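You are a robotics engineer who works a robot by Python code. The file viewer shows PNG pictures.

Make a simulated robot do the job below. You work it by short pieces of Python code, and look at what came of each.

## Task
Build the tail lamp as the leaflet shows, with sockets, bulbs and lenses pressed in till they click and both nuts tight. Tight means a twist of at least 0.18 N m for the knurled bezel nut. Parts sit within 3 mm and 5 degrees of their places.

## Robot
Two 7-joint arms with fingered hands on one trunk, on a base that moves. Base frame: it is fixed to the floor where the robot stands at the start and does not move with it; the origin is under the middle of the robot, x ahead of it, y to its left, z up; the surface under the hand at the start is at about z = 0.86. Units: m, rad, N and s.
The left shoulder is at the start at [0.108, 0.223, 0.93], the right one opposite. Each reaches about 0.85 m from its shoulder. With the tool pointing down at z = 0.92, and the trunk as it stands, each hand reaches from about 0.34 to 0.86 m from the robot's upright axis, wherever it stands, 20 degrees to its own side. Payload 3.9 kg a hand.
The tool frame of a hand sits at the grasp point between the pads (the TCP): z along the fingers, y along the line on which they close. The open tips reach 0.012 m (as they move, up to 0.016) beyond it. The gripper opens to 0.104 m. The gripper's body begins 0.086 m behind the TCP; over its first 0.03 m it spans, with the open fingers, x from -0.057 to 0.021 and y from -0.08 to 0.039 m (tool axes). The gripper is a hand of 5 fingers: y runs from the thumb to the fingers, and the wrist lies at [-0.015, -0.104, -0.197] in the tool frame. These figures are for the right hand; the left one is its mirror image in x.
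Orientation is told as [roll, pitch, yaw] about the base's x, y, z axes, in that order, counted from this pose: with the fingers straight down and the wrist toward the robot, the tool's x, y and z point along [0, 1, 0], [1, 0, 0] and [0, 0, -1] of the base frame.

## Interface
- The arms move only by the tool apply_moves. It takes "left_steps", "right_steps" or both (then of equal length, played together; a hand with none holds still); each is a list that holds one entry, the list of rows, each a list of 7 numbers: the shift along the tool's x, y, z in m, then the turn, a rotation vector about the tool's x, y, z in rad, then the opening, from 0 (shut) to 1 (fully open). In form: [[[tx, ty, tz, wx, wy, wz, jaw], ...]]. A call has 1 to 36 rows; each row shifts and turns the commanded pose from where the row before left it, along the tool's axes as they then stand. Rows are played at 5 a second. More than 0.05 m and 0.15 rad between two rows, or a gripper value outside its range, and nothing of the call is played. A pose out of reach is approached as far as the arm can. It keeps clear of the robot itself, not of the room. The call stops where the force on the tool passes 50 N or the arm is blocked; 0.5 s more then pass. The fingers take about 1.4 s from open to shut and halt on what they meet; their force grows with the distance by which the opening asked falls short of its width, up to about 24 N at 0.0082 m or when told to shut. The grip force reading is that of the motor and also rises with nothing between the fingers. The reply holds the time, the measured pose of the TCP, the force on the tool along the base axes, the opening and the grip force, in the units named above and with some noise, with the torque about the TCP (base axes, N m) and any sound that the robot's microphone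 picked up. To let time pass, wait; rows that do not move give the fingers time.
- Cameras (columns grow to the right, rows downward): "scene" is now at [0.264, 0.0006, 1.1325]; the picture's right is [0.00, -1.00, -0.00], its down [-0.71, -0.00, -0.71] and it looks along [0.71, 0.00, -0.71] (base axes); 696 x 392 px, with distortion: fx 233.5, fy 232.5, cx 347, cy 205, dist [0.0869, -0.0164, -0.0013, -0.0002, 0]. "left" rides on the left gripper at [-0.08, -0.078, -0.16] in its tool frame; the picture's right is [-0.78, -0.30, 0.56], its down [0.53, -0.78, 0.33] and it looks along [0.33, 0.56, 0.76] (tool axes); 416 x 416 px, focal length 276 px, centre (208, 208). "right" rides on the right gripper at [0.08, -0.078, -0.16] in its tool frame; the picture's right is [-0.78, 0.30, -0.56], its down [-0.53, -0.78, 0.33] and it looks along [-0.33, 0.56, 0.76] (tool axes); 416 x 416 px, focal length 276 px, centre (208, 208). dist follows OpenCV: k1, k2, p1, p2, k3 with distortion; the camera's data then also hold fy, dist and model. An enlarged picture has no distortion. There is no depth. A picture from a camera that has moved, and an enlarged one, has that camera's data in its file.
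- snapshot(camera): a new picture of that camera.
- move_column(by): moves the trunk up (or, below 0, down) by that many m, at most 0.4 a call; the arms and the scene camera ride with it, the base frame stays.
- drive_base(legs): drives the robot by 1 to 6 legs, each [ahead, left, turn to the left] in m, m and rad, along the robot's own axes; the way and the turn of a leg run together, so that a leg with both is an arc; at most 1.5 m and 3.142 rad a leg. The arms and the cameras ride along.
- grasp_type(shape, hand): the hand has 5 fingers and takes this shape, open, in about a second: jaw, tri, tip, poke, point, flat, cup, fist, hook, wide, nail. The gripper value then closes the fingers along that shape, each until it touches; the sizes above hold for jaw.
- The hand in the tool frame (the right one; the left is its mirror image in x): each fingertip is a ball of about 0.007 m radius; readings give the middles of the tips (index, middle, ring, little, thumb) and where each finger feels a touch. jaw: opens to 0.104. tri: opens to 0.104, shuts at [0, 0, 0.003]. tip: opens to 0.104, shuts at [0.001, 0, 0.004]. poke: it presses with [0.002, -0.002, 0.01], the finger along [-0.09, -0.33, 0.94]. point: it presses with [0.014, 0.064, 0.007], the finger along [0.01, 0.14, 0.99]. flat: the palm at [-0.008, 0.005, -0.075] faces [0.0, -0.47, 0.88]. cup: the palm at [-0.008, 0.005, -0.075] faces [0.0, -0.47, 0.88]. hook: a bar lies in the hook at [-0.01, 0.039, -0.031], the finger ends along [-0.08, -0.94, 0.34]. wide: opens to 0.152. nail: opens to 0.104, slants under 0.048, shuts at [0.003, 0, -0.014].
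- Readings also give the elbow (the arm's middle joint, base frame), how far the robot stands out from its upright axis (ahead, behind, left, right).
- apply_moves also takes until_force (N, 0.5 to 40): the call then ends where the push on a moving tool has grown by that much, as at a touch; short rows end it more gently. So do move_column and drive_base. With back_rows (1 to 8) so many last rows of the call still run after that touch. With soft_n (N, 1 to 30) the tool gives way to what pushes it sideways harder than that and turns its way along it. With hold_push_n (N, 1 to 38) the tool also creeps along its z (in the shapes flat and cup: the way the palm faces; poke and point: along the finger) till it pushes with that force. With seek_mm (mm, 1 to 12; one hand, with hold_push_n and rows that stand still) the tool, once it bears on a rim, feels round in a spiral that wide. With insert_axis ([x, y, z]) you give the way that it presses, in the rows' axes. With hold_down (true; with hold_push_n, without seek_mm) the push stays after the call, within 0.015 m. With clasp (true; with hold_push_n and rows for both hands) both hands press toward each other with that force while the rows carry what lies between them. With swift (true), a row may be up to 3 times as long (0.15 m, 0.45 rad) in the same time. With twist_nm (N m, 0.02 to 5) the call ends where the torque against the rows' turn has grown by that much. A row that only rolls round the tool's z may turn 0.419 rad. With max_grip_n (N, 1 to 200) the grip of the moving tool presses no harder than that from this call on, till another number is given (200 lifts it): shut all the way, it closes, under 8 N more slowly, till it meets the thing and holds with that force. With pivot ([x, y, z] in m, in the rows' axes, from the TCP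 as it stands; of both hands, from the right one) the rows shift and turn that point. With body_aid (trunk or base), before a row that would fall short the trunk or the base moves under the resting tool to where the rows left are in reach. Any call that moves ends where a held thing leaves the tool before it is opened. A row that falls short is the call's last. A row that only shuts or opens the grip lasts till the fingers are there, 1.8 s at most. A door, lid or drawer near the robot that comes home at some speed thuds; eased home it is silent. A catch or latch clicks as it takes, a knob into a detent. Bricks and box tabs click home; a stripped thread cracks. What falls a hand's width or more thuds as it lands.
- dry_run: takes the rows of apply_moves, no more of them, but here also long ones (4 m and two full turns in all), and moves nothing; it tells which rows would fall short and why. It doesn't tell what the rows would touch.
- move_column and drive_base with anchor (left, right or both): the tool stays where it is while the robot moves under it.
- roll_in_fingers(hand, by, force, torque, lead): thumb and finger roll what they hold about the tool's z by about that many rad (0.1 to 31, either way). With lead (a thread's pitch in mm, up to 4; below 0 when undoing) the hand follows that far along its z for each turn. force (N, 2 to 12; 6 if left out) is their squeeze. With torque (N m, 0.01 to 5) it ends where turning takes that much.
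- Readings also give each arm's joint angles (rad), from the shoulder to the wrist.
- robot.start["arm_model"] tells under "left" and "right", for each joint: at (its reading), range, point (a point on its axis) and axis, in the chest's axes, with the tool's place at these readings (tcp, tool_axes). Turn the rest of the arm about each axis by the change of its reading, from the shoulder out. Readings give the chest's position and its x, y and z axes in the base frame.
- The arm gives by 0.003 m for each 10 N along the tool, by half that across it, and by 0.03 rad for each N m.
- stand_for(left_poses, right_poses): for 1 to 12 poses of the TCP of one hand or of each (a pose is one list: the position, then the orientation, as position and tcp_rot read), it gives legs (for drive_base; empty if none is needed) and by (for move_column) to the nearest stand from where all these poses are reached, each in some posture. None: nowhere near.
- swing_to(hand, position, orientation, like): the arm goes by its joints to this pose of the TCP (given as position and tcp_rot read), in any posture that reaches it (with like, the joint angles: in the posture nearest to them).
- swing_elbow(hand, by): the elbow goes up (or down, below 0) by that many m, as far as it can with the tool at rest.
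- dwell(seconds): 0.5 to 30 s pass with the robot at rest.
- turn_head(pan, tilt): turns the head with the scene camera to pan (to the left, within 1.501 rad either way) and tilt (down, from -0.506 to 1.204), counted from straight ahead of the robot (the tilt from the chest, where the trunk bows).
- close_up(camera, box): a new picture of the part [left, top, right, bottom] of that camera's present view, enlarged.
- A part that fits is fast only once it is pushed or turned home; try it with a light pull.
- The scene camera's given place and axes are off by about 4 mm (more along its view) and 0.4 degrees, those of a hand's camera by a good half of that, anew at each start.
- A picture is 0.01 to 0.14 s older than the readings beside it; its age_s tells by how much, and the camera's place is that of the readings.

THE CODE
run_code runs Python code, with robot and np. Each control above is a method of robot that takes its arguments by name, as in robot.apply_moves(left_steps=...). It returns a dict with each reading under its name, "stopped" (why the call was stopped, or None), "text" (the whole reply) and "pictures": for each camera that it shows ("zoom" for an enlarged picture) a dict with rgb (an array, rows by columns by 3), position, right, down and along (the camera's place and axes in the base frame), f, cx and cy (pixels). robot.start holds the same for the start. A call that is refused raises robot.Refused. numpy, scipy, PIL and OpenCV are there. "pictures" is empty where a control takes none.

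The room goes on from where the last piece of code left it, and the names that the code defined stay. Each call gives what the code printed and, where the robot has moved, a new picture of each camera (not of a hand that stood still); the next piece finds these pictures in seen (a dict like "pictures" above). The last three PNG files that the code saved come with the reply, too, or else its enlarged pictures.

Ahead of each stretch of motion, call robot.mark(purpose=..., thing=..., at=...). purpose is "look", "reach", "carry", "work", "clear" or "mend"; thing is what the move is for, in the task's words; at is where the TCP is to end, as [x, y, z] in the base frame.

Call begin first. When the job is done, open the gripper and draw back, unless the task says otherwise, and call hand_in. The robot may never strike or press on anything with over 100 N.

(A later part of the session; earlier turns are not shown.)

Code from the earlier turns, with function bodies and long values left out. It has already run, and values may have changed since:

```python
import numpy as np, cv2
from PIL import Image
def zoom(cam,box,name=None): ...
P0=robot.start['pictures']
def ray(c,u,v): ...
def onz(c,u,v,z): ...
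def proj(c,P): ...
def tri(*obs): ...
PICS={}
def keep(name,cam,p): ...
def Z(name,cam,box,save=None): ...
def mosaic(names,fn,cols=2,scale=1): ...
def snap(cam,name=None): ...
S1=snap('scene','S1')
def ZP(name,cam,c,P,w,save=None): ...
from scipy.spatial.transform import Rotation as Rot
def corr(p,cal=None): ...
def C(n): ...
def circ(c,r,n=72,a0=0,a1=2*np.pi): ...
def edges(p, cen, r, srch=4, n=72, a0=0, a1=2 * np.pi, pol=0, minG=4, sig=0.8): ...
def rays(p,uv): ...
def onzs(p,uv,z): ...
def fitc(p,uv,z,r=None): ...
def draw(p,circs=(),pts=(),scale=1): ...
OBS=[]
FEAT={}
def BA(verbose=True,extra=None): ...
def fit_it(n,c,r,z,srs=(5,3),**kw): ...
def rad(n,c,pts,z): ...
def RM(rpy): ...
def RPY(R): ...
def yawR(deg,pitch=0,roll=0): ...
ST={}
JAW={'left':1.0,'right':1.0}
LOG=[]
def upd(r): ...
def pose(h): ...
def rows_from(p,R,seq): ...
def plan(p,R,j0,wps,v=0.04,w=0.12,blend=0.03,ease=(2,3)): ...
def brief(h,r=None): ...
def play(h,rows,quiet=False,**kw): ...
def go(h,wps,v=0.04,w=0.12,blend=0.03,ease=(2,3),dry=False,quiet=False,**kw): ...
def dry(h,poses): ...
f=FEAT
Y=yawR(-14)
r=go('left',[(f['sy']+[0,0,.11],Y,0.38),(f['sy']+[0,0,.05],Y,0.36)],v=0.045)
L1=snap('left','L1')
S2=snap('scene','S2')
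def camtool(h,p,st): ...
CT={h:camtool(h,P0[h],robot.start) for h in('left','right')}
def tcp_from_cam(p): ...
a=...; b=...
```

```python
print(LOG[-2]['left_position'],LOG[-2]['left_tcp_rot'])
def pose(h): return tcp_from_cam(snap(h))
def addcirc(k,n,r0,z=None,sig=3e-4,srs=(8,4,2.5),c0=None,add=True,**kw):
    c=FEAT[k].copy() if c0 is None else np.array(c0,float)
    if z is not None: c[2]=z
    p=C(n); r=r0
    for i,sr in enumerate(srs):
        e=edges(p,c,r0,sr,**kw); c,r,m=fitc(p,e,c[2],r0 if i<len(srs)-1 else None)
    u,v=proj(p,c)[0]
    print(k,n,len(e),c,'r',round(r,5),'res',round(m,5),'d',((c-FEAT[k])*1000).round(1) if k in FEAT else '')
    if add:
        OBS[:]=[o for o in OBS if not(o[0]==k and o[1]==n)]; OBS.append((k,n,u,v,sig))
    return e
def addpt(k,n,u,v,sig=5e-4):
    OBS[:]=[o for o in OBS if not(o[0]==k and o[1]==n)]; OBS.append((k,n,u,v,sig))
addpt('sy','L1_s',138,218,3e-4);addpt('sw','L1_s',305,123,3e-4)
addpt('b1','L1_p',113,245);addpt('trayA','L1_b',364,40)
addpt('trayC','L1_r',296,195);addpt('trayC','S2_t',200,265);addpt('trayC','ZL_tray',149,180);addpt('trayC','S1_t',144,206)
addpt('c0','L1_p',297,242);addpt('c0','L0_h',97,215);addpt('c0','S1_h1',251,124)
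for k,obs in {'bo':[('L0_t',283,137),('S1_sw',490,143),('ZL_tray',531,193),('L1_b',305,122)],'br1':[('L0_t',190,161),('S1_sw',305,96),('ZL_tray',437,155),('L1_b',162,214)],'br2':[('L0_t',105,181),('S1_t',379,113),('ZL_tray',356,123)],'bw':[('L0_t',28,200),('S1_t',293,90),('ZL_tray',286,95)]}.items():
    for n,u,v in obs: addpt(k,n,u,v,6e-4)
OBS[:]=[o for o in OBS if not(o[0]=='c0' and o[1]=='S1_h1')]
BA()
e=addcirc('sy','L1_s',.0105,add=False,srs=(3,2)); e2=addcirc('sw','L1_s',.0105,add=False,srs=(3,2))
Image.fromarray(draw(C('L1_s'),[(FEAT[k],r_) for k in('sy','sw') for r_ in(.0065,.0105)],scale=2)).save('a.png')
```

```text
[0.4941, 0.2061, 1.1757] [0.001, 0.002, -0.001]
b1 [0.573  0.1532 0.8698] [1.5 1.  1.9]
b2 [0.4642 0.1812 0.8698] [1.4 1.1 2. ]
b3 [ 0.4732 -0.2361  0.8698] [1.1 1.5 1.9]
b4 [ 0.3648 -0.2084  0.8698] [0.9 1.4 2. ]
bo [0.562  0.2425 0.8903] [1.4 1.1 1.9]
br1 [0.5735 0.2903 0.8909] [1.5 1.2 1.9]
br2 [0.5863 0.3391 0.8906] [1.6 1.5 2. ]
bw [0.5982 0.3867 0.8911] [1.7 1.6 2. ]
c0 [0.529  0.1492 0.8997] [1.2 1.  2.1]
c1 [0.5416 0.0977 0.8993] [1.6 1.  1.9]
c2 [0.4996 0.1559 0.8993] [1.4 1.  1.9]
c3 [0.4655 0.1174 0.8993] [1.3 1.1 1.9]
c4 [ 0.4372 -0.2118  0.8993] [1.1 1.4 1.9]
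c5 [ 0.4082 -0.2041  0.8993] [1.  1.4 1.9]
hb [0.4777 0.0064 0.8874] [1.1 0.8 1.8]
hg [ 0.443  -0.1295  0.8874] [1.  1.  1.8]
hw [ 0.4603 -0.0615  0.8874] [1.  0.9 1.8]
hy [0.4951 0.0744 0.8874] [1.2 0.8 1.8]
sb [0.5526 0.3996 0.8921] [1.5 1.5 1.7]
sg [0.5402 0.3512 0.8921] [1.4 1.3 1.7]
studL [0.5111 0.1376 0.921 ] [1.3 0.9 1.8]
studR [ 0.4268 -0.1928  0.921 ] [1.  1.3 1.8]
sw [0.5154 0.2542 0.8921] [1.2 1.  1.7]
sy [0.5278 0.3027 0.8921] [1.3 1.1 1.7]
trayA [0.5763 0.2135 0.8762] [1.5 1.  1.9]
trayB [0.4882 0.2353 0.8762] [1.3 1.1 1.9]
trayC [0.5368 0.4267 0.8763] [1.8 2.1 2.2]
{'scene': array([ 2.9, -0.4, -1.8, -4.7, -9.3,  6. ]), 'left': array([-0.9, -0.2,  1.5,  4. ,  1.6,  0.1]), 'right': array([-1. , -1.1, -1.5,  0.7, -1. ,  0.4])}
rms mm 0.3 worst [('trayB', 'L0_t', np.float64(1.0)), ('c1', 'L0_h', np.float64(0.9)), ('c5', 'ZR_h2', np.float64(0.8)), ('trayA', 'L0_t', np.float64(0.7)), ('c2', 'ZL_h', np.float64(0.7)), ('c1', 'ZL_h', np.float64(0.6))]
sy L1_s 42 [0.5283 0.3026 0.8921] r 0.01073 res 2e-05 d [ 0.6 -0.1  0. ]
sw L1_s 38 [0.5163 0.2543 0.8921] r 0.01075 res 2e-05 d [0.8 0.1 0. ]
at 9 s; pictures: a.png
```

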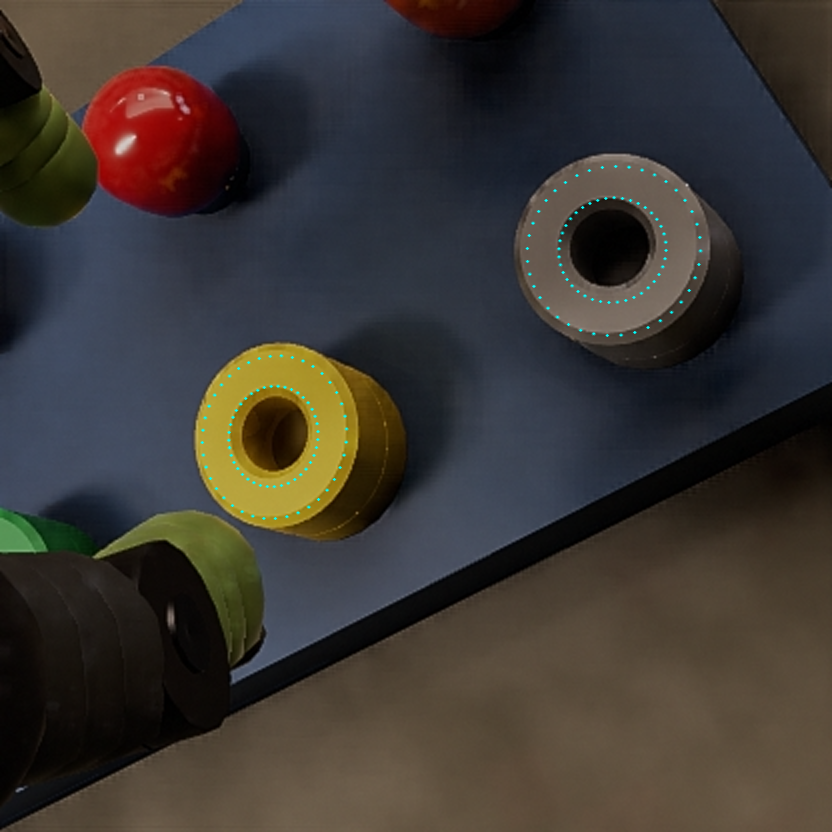

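```python
def tipsW(h,pic=None):
    p,R=tcp_from_cam(pic or snap(h)); return np.array([p+R@np.array(t) for t in ST[h+'_fingertips']])
def drawballs(im,p,Ps,r,scale):
    for X in Ps:
        d=X-p['position']; dn=np.linalg.norm(d); d/=dn
        a=np.cross(d,[0.1,0.2,1]);a/=np.linalg.norm(a);b=np.cross(d,a); t=np.linspace(0,2*np.pi,30)
        for q in proj(p,np.vstack([X+r*(np.cos(t)[:,None]*a+np.sin(t)[:,None]*b),X])):
            if abs(q).max()<5000: cv2.circle(im,tuple(int(x) for x in np.round(((q+.5)*scale-.5)*16)),14,(255,0,255),-1,cv2.LINE_AA,4)
    return im
T=tipsW('left')[[0,4]]
Z('L1_f','left',[165,200,285,320]); ZP('S2_f','scene',C('S2'),T.mean(0),116)
Image.fromarray(drawballs(draw(C('L1_f'),scale=2),C('L1_f'),T,.007,2)).save('a.png')
Image.fromarray(drawballs(draw(C('S2_f'),scale=2),C('S2_f'),T,.007,2)).save('b.png')
```

```text
at 9 s; pictures: a.png, b.png
```

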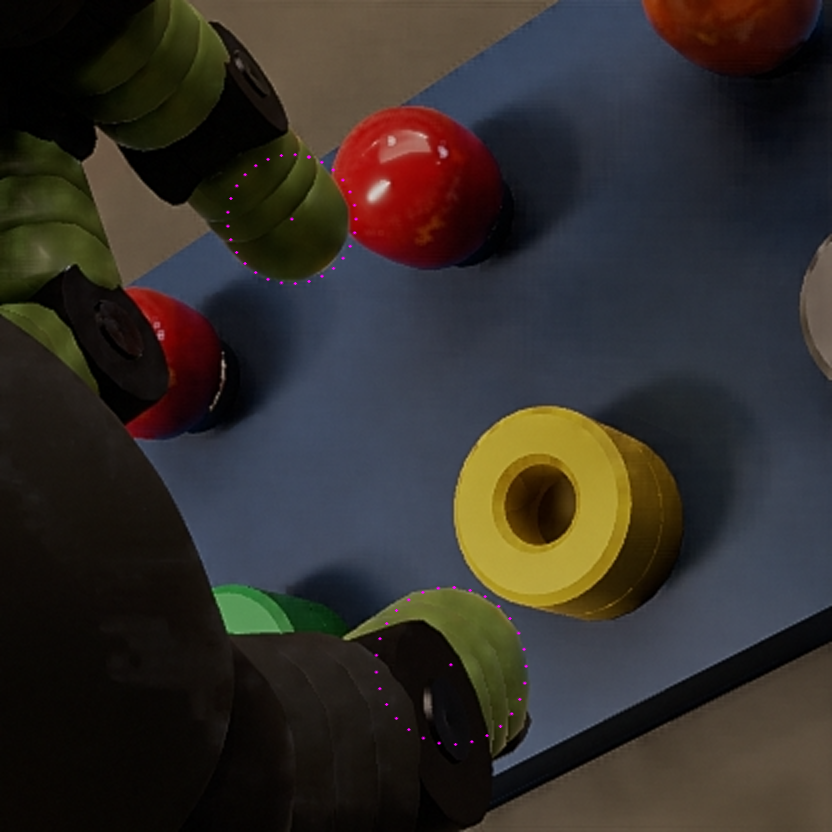

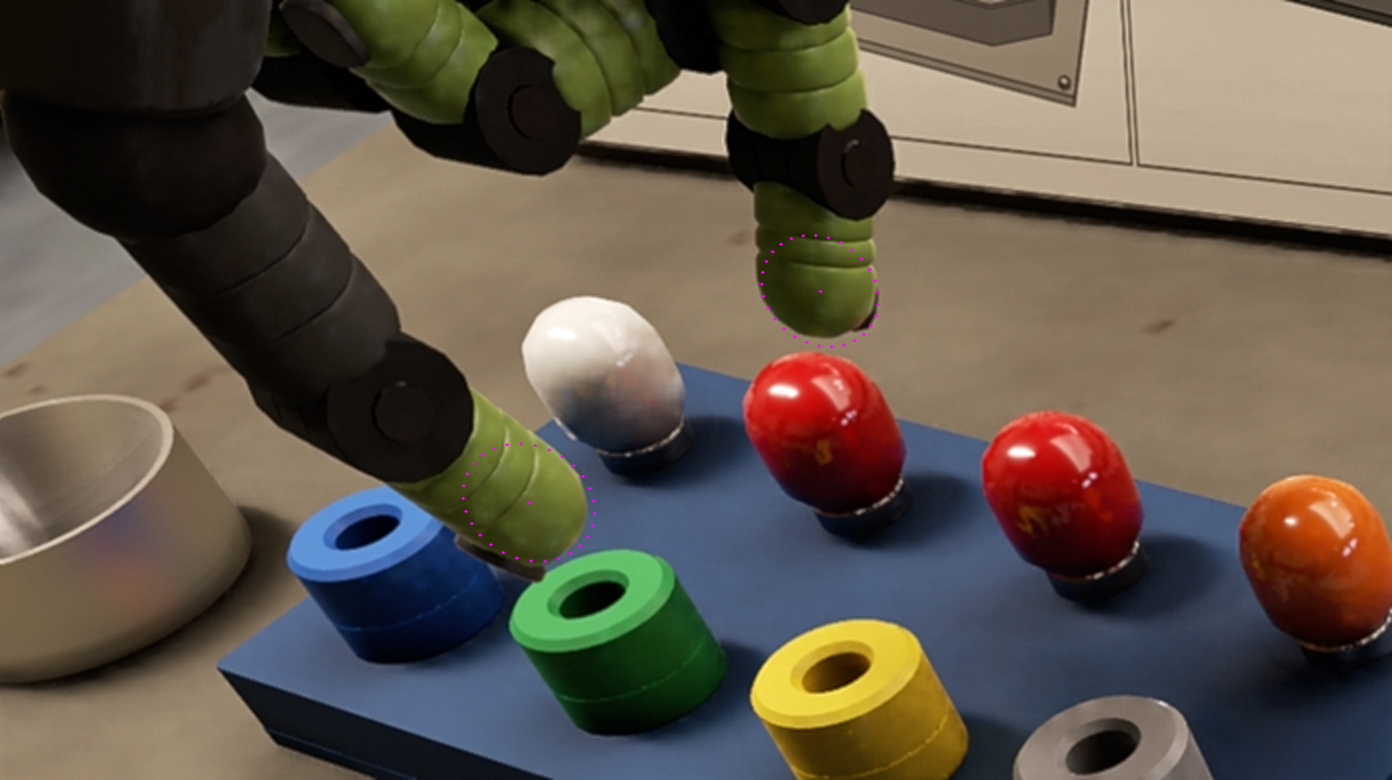

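```python
ANCH={}
def anchor(k,X,obs,sig=5e-4):
    ANCH[k]=np.array(X); FEAT[k]=np.array(X)
    for n,u,v in obs: addpt(k,n,u,v,sig)
def EX(F): return [(F[k]-X)/4e-4 for k,X in ANCH.items() if k in F]
anchor('ti1',T[0],[('S2_f',408,142),('L1_f',144,108)]);anchor('tt1',T[1],[('S2_f',262,250),('L1_f',225.5,332.5)])
e=addcirc('sy','L1_s',.0107,srs=(3,2)); e2=addcirc('sw','L1_s',.0107,srs=(3,2))
BA(False,EX); print({k:FEAT[k] for k in('sy','hy','sw')})
tg=FEAT['sy']+[0,0,-0.0002]
go('left',[(tg,Y,0.33)],v=0.02,ease=(1,2))
a,b=pose('left');print(a,RPY(b),(a-tg)*1000)
```

```text
sy L1_s 39 [0.5284 0.3026 0.8921] r 0.01075 res 3e-05 d [ 0.6 -0.1  0. ]
sw L1_s 56 [0.5163 0.2543 0.8921] r 0.01077 res 3e-05 d [0.9 0.1 0. ]
{'scene': array([ 3. , -0.2, -1.5, -4.9, -8.6,  6.3]), 'left': array([-0.6,  0.4,  1.7,  6. ,  1.1,  0.1]), 'right': array([-0.7, -1. , -1.3,  0.5, -0.7,  0.5])}
rms mm 0.29 worst [('trayB', 'L0_t', np.float64(0.9)), ('c1', 'L0_h', np.float64(0.9)), ('c5', 'ZR_h2', np.float64(0.8)), ('c2', 'ZL_h', np.float64(0.7)), ('c1', 'ZL_h', np.float64(0.6)), ('c3', 'S1_h1', np.float64(0.6))]
{'sy': array([0.5287, 0.303 , 0.8911]), 'hy': array([0.4955, 0.0742, 0.8865]), 'sw': array([0.5162, 0.2545, 0.8911])}
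left t 10.2 pos [0.5291, 0.3064, 0.892] rot [0.007, -0.005, -0.243] F [0.1, -0.2, 0.0] T [0.01, 0.0, -0.01] w 0.0347 gf 0.0 stop: None
   | left joints allow a turn about the tool's z of: [2.618, -2.793]
[0.5294 0.3061 0.8933] [ 0.008  -0.0008 -0.247 ] [0.691  3.0526 2.423 ]
at 10 s; pictures: scene, left
```

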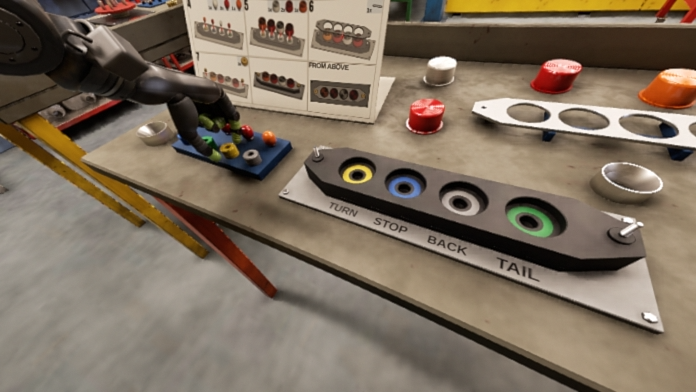

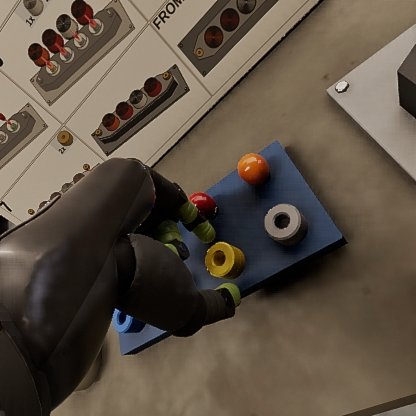

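```python
M1=tcp_from_cam(L1); C1=(np.array([0.5269,0.3023,0.9432]),Y)
Rrel=M1[1].T@Y; trel=M1[1].T@(tg-M1[0])
CMD={'left':(C1[0]+C1[1]@trel,C1[1]@Rrel),'right':(np.array(robot.start['right_position']),RM(robot.start['right_tcp_rot']))}
print(CMD['left'][0],RPY(CMD['left'][1]))
def advance(h,rows):
    p,R=CMD[h]
    for x in rows:
        p=p+R@np.array(x[:3]); R=R@Rot.from_rotvec(x[3:6]).as_matrix()
    CMD[h]=(p,R)
def resync(h): CMD[h]=pose(h)
def play(h,rows,quiet=False,**kw):
    r=None
    while rows:
        r=upd(robot.apply_moves(**{h+'_steps':[rows[:36]]},**kw)); JAW[h]=rows[:36][-1][6]; advance(h,rows[:36]); rows=rows[36:]
        if r['stopped'] or 'hold_push_n' in kw or 'soft_n' in kw:
            CMD[h]=(np.array(r[h+'_position']),RM(r[h+'_tcp_rot'])); break
    if not quiet:
        brief(h,r); a,b=pose(h); print('   now',a,'err mm',((a-CMD[h][0])*1000).round(1),'rot err',Rot.from_matrix(b@CMD[h][1].T).as_rotvec().round(3))
    return r
def go(h,wps,v=0.04,w=0.12,blend=0.03,ease=(2,3),still=0,dry=False,quiet=False,extra=(),**kw):
    p,R=CMD[h]; rows=rows_from(p,R,plan(p,R,JAW[h],wps,v,w,blend,ease))
    rows+=[[0,0,0,0,0,0,rows[-1][6]]]*still+list(extra)
    if dry:
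        print(len(rows),'rows:',robot.dry_run(**{h+'_steps':[rows[:36]]})['text']); return
    return play(h,rows,quiet,**kw)
def hold(h,jaw,n=1,**kw): return play(h,[[0,0,0,0,0,0,jaw]]*n,**kw)
tg=FEAT['sy']+[0,0,-0.0004]
go('left',[(tg,Y,0.33)],v=0.01,ease=(0,1),still=1)
Z('L2','left',[170,200,290,320],'a.png')
```

```text
[0.5297 0.3064 0.8914] [ 0.0041  0.0006 -0.2427]
left t 10.8 pos [0.5277, 0.3025, 0.8907] rot [0.007, -0.003, -0.243] F [-0.1, 0.4, 0.2] T [-0.06, 0.02, -0.01] w 0.0347 gf 0.0 stop: None
   | left joints allow a turn about the tool's z of: [2.618, -2.793]
   now [0.5287 0.3025 0.8921] err mm [ 0.  -0.6  1.4] rot err [ 0.011 -0.005 -0.001]
at 11 s; pictures: scene, left, a.png
```

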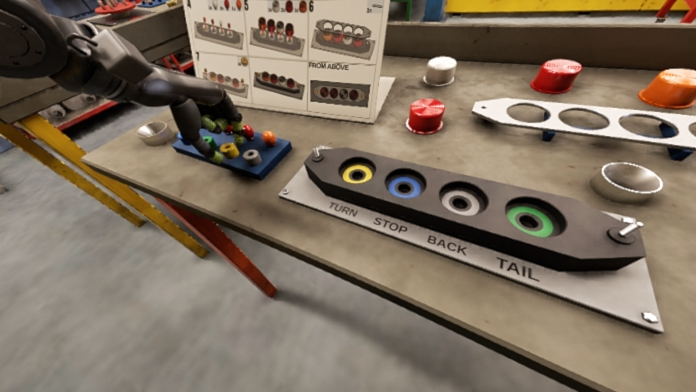

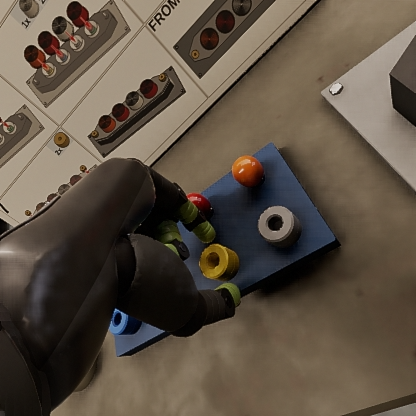

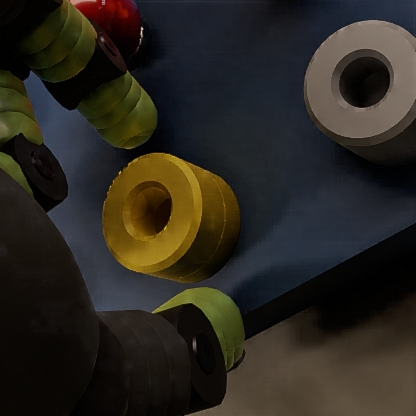

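```python
e=addcirc('sy','L2',.0107,srs=(3,2)); e2=addcirc('sw','L2',.0107,srs=(3,2))
Z('L2_p','left',[300,50,400,150],'b.png')
Image.fromarray(draw(C('L2'),[(FEAT[k],r_) for k in('sy','sw') for r_ in(.0063,.0107)],scale=2)).save('a.png')
print(proj(C('L2_p'),FEAT['b1']))
p,R=pose('left'); print('socket top in tool',R.T@(FEAT['sy']-p))
```

```text
sy L2 19 [0.5285 0.3025 0.8911] r 0.01072 res 7e-05 d [-0.2 -0.5  0. ]
sw L2 21 [0.5174 0.2553 0.8911] r 0.01091 res 2e-05 d [1.1 0.9 0. ]
[[155.8857 156.482 ]]
socket top in tool [ 0.0005 -0.0002  0.001 ]
at 11 s; pictures: b.png, a.png
```

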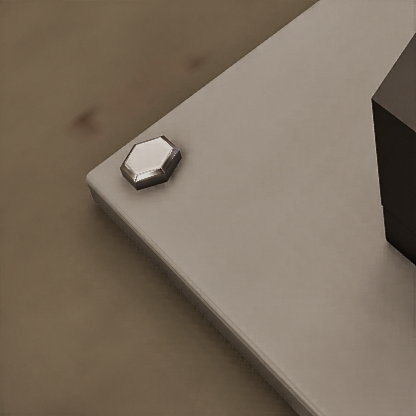

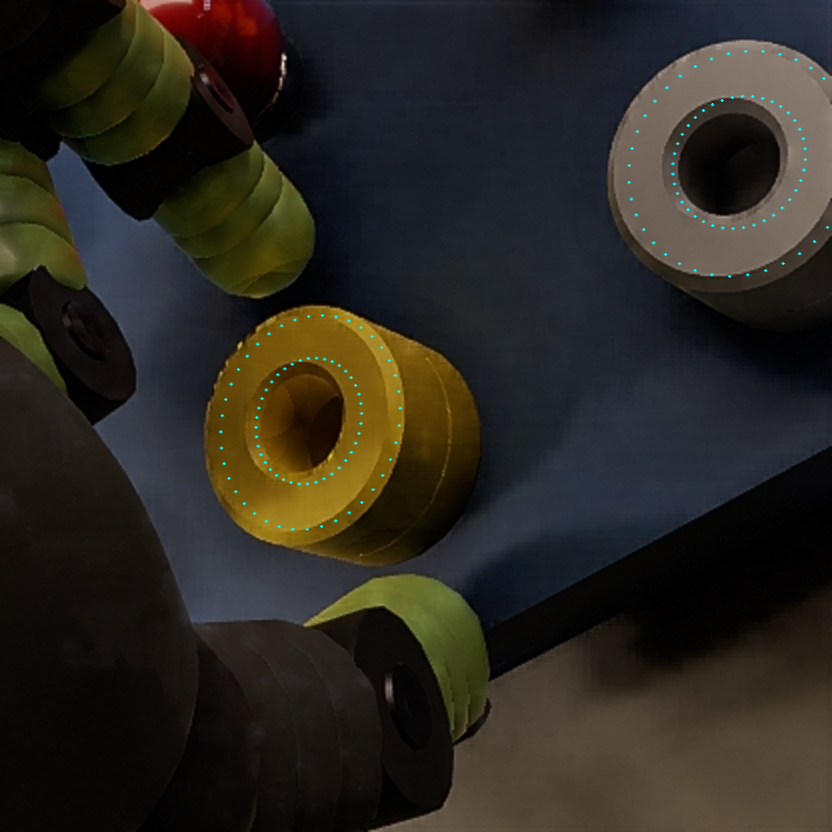

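```python
def addc2(k,n,u,v,r0,z=None,srs=(3,2),sig=3e-4,**kw):
    z=FEAT[k][2] if z is None else z
    return addcirc(k,n,r0,c0=onz(C(n),u,v,z),srs=srs,sig=sig,**kw)
e=addc2('sy','L2',148.5,210,.0107,minG=2); e2=addc2('sw','L2',363,80,.0107,minG=2)
addpt('b1','L2_p',150,158);addpt('c0','L2_p',372,99)
BA(False,EX); print({k:FEAT[k] for k in('sy','hy','sw','trayA')})
Image.fromarray(draw(C('L2'),[(FEAT[k],r_) for k in('sy','sw') for r_ in(.0063,.0107)],pts=np.vstack([e,e2]),scale=2)).save('a.png')
p,R=pose('left'); print('socket top in tool',R.T@(FEAT['sy']-p))
```

```text
sy L2 51 [0.5297 0.3043 0.8911] r 0.01087 res 2e-05 d [1.  1.2 0. ]
sw L2 38 [0.5173 0.2553 0.8911] r 0.01087 res 2e-05 d [1.1 0.9 0. ]
{'scene': array([ 2.9, -0.2, -1.4, -4.7, -8.8,  6.2]), 'left': array([-0.2,  0.5,  1.8,  6.1, -0.5, -0.2]), 'right': array([-0.6, -1.2, -1.3,  0.7, -0.6,  0.4])}
rms mm 0.34 worst [('c1', 'L0_h', np.float64(1.0)), ('sw', 'L2', np.float64(0.9)), ('sy', 'L2', np.float64(0.9)), ('trayB', 'L0_t', np.float64(0.8)), ('c5', 'ZR_h2', np.float64(0.8)), ('b1', 'L1_p', np.float64(0.7))]
{'sy': array([0.5288, 0.3033, 0.8911]), 'hy': array([0.4959, 0.0744, 0.8863]), 'sw': array([0.5164, 0.2547, 0.8911]), 'trayA': array([0.5769, 0.2135, 0.8753])}
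socket top in tool [ 0.0008 -0.      0.001 ]
at 11 s; pictures: a.png
```

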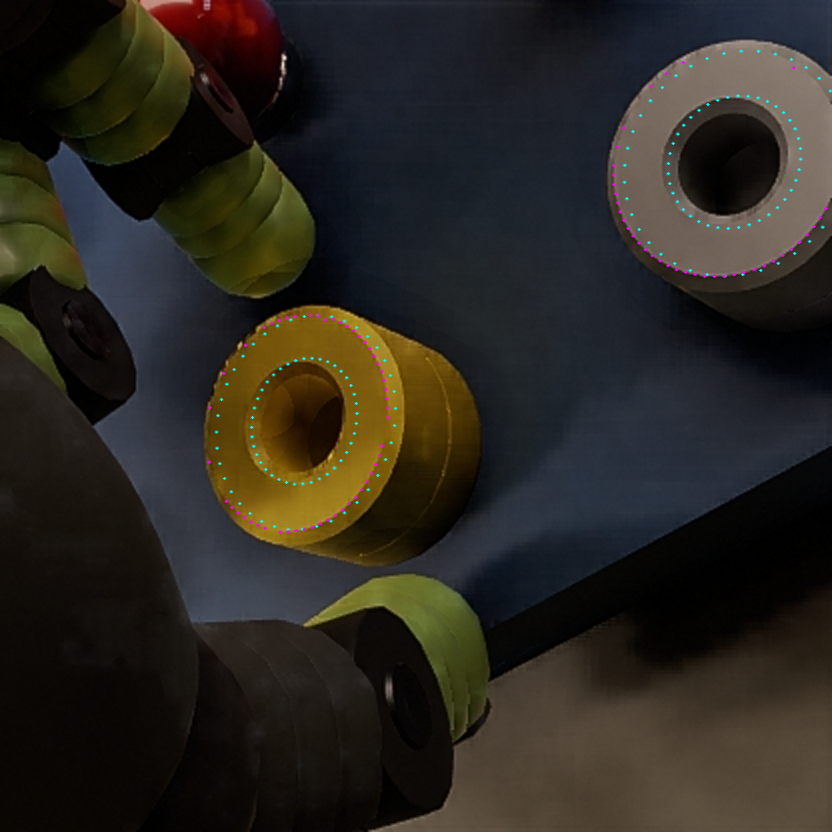

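```python
r=hold('left',0.0,max_grip_n=20)
print(r['left_fingertips'])
Z('L3','left',[170,200,290,320],'a.png')
ZP('S3','scene',corr(snap('scene')),FEAT['sy'],100,'b.png');
```

```text
left t 13.1 pos [0.5282, 0.3031, 0.8913] rot [-0.003, -0.007, -0.246] F [0.4, -3.4, 2.5] T [-0.05, -0.02, 0.02] w 0.0167 gf 19.9 stop: None
   | left_mean force: [-0.25, -0.29, 0.44]
   | left_touch: [[0.0008, 0.0105, 0.0025], -, -, -, [0.0086, -0.011, 0.0011]]
   | right_mean force: [-0.01, -0.11, 0.04]
   | left joints allow a turn about the tool's z of: [2.618, -2.793]
   now [0.5277 0.3021 0.8915] err mm [-0.9 -0.9  0.9] rot err [-0.002 -0.006 -0.002]
[[0.0004, 0.0143, 0.0033], [0.0097, -0.003, -0.0579], [0.0248, -0.0054, -0.0646], [0.0371, -0.0067, -0.0699], [0.0096, -0.0143, 0.0011]]
at 13 s; pictures: scene, left, a.png, b.png
```

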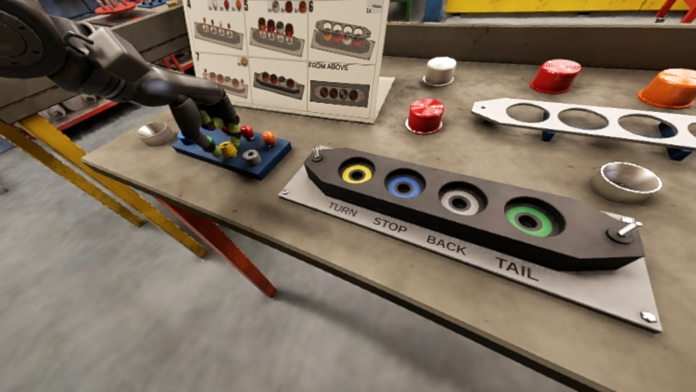

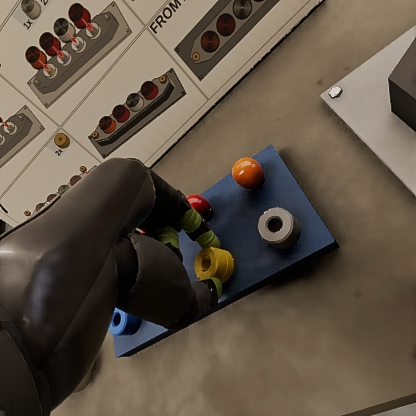

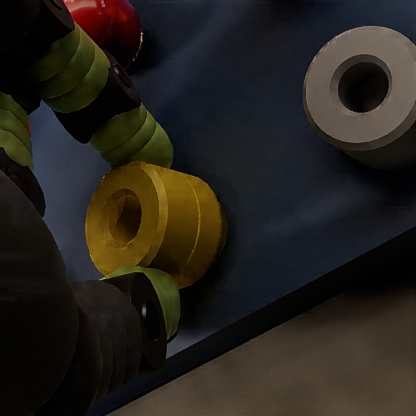

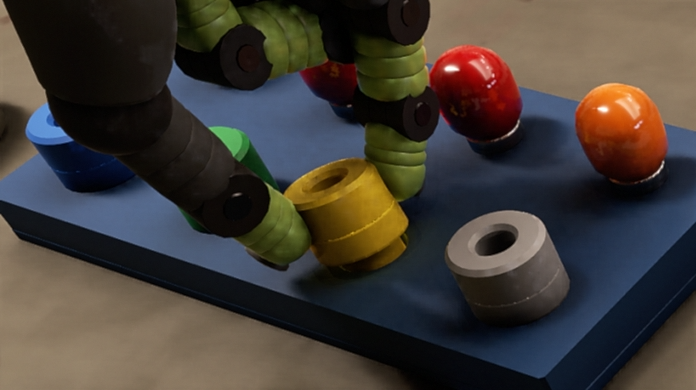

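```python
robot.mark(purpose='mend',thing='yellow socket',at=[float(x) for x in CMD['left'][0]])
r=hold('left',0.30); print(r['left_fingertips'])
Z('L3a','left',[170,200,290,320]); ZP('S3a','scene',corr(snap('scene')),FEAT['sy'],100)
mosaic(['L3a','S3a'],'a.png')
```

```text
left t 16.0 pos [0.5275, 0.3006, 0.8922] rot [-0.003, -0.007, -0.245] F [-0.3, -0.1, -0.2] T [0.01, 0.0, 0.02] w 0.0309 gf 0.1 stop: None
   | left_mean force: [0.83, -1.13, 0.02]
   | right_mean force: [-0.04, -0.03, 0.02]
   | left joints allow a turn about the tool's z of: [2.618, -2.793]
   now [0.5287 0.3011 0.8924] err mm [ 0.  -1.9  1.7] rot err [-0.002 -0.005 -0.002]
[[-0.0003, 0.0233, 0.0044], [0.0084, -0.004, -0.0465], [0.0251, -0.0072, -0.0547], [0.0374, -0.0078, -0.0619], [0.0001, -0.024, 0.0029]]
at 16 s; pictures: scene, left, a.png
```

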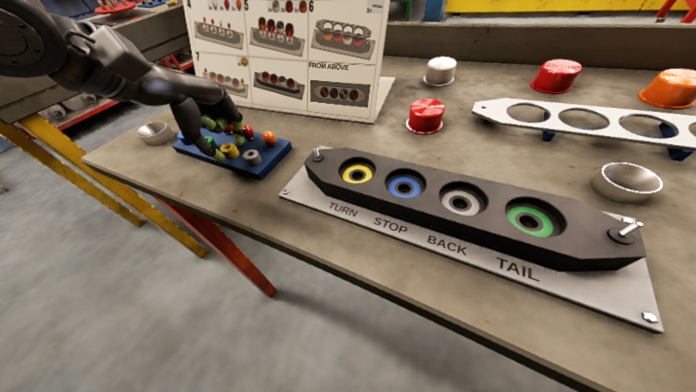

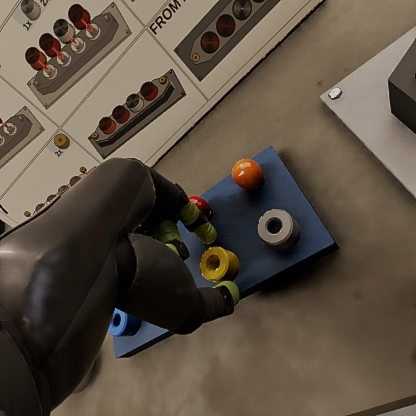

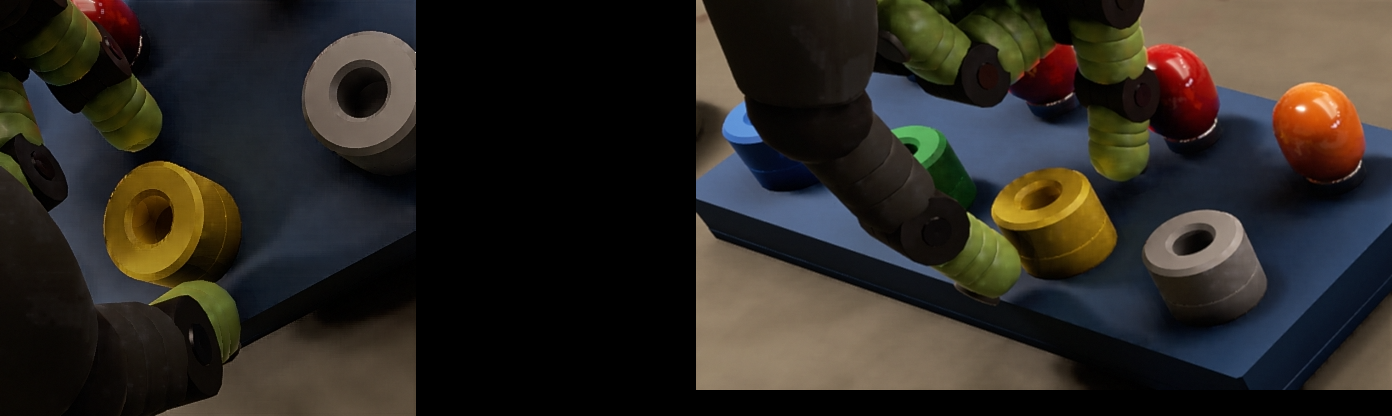

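```python
for l in LOG[-6:]: print(l.get('time'),l.get('chest position'),l.get('left_position'),l.get('left_joint angles'))
robot.mark(purpose='reach',thing='yellow socket',at=[float(x) for x in CMD['left'][0]])
tg=FEAT['sy']+[0,0.0005,-0.0015]
p,R=CMD['left']; rows=rows_from(p,R,[(tg,Y,0.30)])+[[0,0,0,0,0,0,0.0]]
r=play('left',rows,max_grip_n=6); print(r['left_fingertips'])
Z('L3b','left',[170,200,290,320]); ZP('S3b','scene',corr(snap('scene')),FEAT['sy'],100)
mosaic(['L3b','S3b'],'a.png')
```

```text
5.8 [0.0726, -0.0008, 0.9425] [0.4941, 0.2061, 1.1757] [2.754, 0.597, -1.255, 1.307, 1.616, -2.012, 0.745]
8.8 [0.0705, 0.0012, 0.9456] [0.5242, 0.3007, 0.9437] [2.248, 1.183, -1.257, 1.902, 1.588, -1.539, 0.506]
10.2 [0.0705, 0.0013, 0.9456] [0.5291, 0.3064, 0.892] [2.138, 1.253, -1.285, 1.983, 1.515, -1.426, 0.506]
10.8 [0.0705, 0.0012, 0.9456] [0.5277, 0.3025, 0.8907] [2.135, 1.25, -1.285, 1.995, 1.511, -1.426, 0.52]
13.1 [0.0715, 0.0011, 0.9445] [0.5282, 0.3031, 0.8913] [2.133, 1.253, -1.281, 1.993, 1.518, -1.417, 0.518]
16.0 [0.072, 0.0011, 0.9441] [0.5275, 0.3006, 0.8922] [2.135, 1.248, -1.279, 1.993, 1.517, -1.422, 0.524]
left t 17.5 pos [0.5259, 0.3021, 0.8897] rot [-0.003, -0.007, -0.245] F [0.1, -0.3, 0.2] T [-0.02, 0.01, 0.0] w 0.0201 gf 5.7 stop: None
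   | left_touch: [[0.0001, 0.0117, 0.0039], -, -, -, [-0.0004, -0.0113, 0.0026]]
   | left joints allow a turn about the tool's z of: [2.618, -2.793]
   now [0.5274 0.3028 0.8898] err mm [-1.5 -0.9  0.2] rot err [-0.001 -0.004 -0.001]
[[0.0, 0.0155, 0.0042], [0.0085, -0.0046, -0.0524], [0.0252, -0.0072, -0.0599], [0.0349, -0.0078, -0.0668], [0.0003, -0.0174, 0.0034]]
at 18 s; pictures: scene, left, a.png
```

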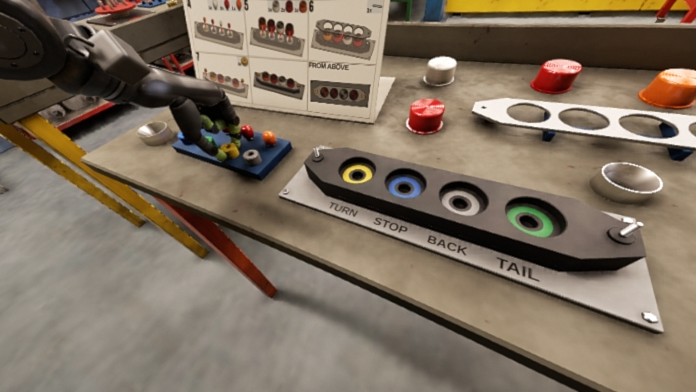

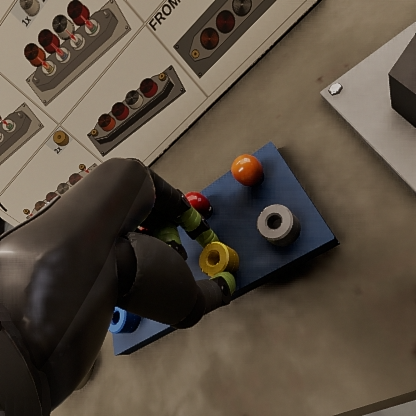

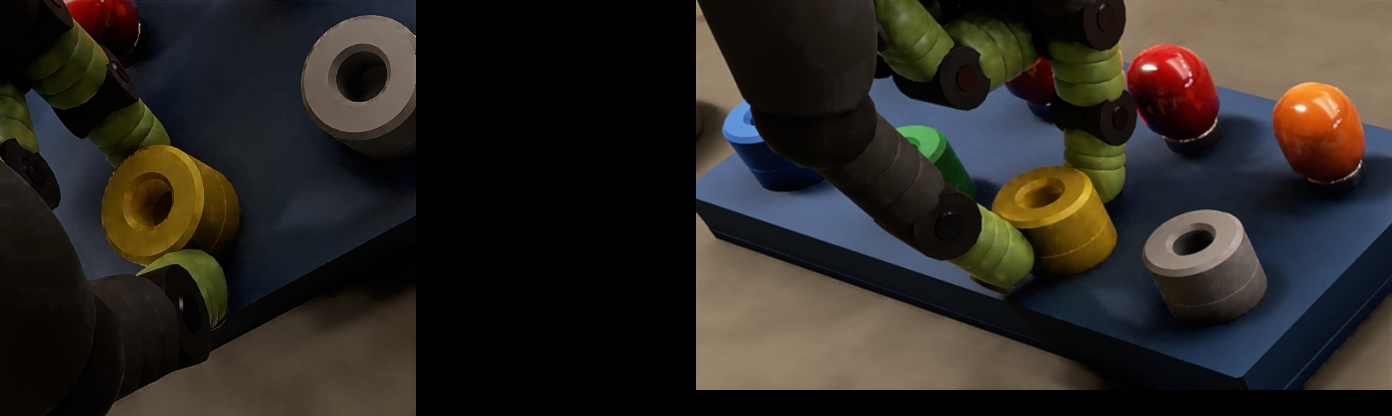

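```python
f=FEAT
def up(P,z): return np.array([P[0],P[1],z])
robot.mark(purpose='carry',thing='yellow socket',at=[float(x) for x in up(f['hy'],0.901)])
r=go('left',[(up(CMD['left'][0],0.968),None,0),(up(f['hy'],0.968),Y,0),(up(f['hy'],0.924),Y,0)],v=0.035,blend=[0.045,0.03],ease=(3,3),still=2)
print(r['left_fingertips'])
Z('L4','left',[170,200,290,320]); ZP('S4','scene',corr(snap('scene')),up(f['hy'],.9),116)
mosaic(['L4','S4'],'a.png')
```

```text
left t 21.8 pos [0.495, 0.073, 0.9273] rot [-0.001, -0.007, -0.245] F [-0.4, -0.2, 0.4] T [-0.03, 0.0, 0.0] w 0.0196 gf 6.1 stop: None
   | left_mean force: [-0.14, 0.06, -0.26]
   | left_touch: [[0.0001, 0.0123, 0.0046], -, -, -, [0.0007, -0.0106, 0.0031]]
   | right_mean force: [-0.14, -0.07, -0.17]
   | left joints allow a turn about the tool's z of: [3.316, -2.618]
   now [0.4955 0.0741 0.9266] err mm [-0.4 -0.3  2.6] rot err [ 0.    -0.005 -0.002]
[[0.0, 0.0155, 0.0042], [0.0079, -0.0034, -0.0579], [0.0246, -0.0048, -0.0655], [0.0373, -0.0058, -0.0716], [0.0003, -0.0174, 0.0034]]
at 22 s; pictures: scene, left, a.png
```

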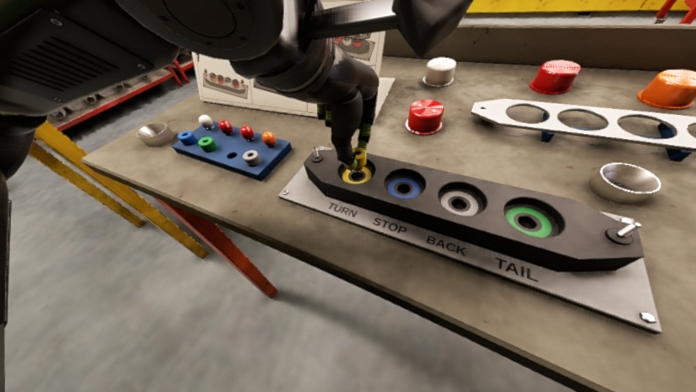

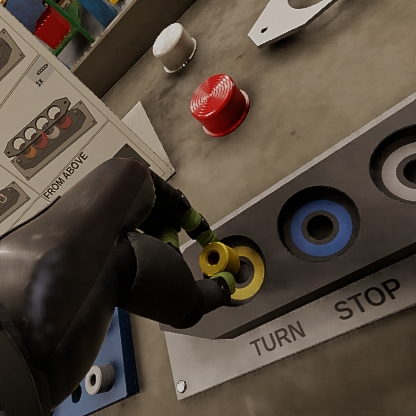

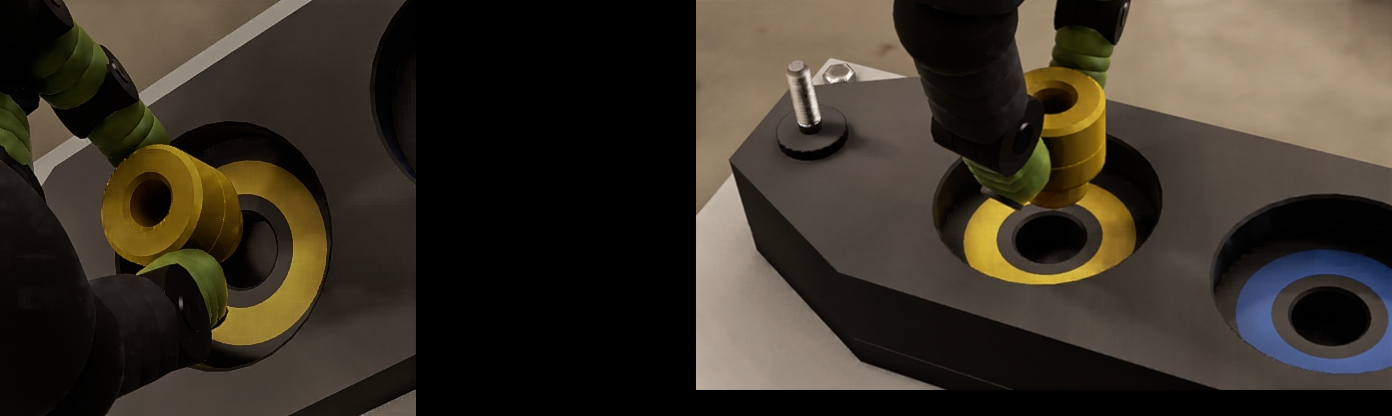

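```python
L4f=snap('left','L4f')
ZP('L4_b','left',C('L4f'),f['hb'],110);ZP('L4_p','left',C('L4f'),f['b2'],90);Z('L4_red','left',[175,60,265,150]);Z('L4_wh','left',[138,12,208,82]);Z('L4_bz','left',[240,0,340,100])
addcirc('hb','L4_b',.013,pol=1); addcirc('hy','L4',.013,pol=1,a0=np.radians(170),a1=np.radians(330)); addcirc('hy','S4',.013,pol=1,a0=np.radians(60),a1=np.radians(300));addcirc('hb','S4',.013,pol=1)
BA(False,EX); print({k:FEAT[k] for k in('hy','hb','hw','hg')})
def sock_model(top,ax=np.array([0,0,1.])): return [(top,.0107),(top,.0063),(top-ax*.016,.012),(top-ax*.027,.007)]
p,R=tcp_from_cam(PICS['L4'])
t1=tri((C('L4'),148.5,201),(C('S4'),1052-696,92)); print('held top',t1,'tool',R.T@(t1[0]-p))
mosaic([draw(C(n),sock_model(t1[0])+[(f['hy'],.013),(f['hy'],.009)],scale=2) for n in('L4','S4')],'a.png')
mosaic(['L4_b','L4_p','L4_red','L4_wh','L4_bz'],'b.png',3)
```

```text
hb L4_b 72 [0.4779 0.0083 0.8863] r 0.013 res 2e-05 d [-0.6  2.   0. ]
hy L4 72 [0.4951 0.0762 0.8863] r 0.01297 res 2e-05 d [-0.8  1.8  0. ]
hy S4 72 [0.4957 0.0743 0.8863] r 0.01298 res 2e-05 d [-0.2 -0.1  0. ]
hb S4 70 [0.4783 0.0061 0.8863] r 0.01304 res 2e-05 d [-0.2 -0.2  0. ]
{'scene': array([ 2.8, -0.3, -2. , -4.8, -8.6,  6.3]), 'left': array([ 1. , -0.6,  0.6,  3.6, -0.6,  2. ]), 'right': array([-1.5, -0.6, -1.6,  0.5, -1.2,  0.2])}
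rms mm 0.4 worst [('tt1', 'L1_f', np.float64(1.4)), ('ti1', 'L1_f', np.float64(1.1)), ('hb', 'L4_b', np.float64(0.9)), ('trayB', 'L0_t', np.float64(0.9)), ('hy', 'L4', np.float64(0.9)), ('c5', 'ZR_h2', np.float64(0.8))]
{'hy': array([0.494 , 0.074 , 0.8882]), 'hb': array([0.4767, 0.0062, 0.8882]), 'hw': array([ 0.4594, -0.0615,  0.8882]), 'hg': array([ 0.4421, -0.1293,  0.8882])}
held top (array([0.4919, 0.0703, 0.9339]), [0.1, 0.1]) tool [-0.0046 -0.0025 -0.0073]
at 22 s; pictures: b.png
```

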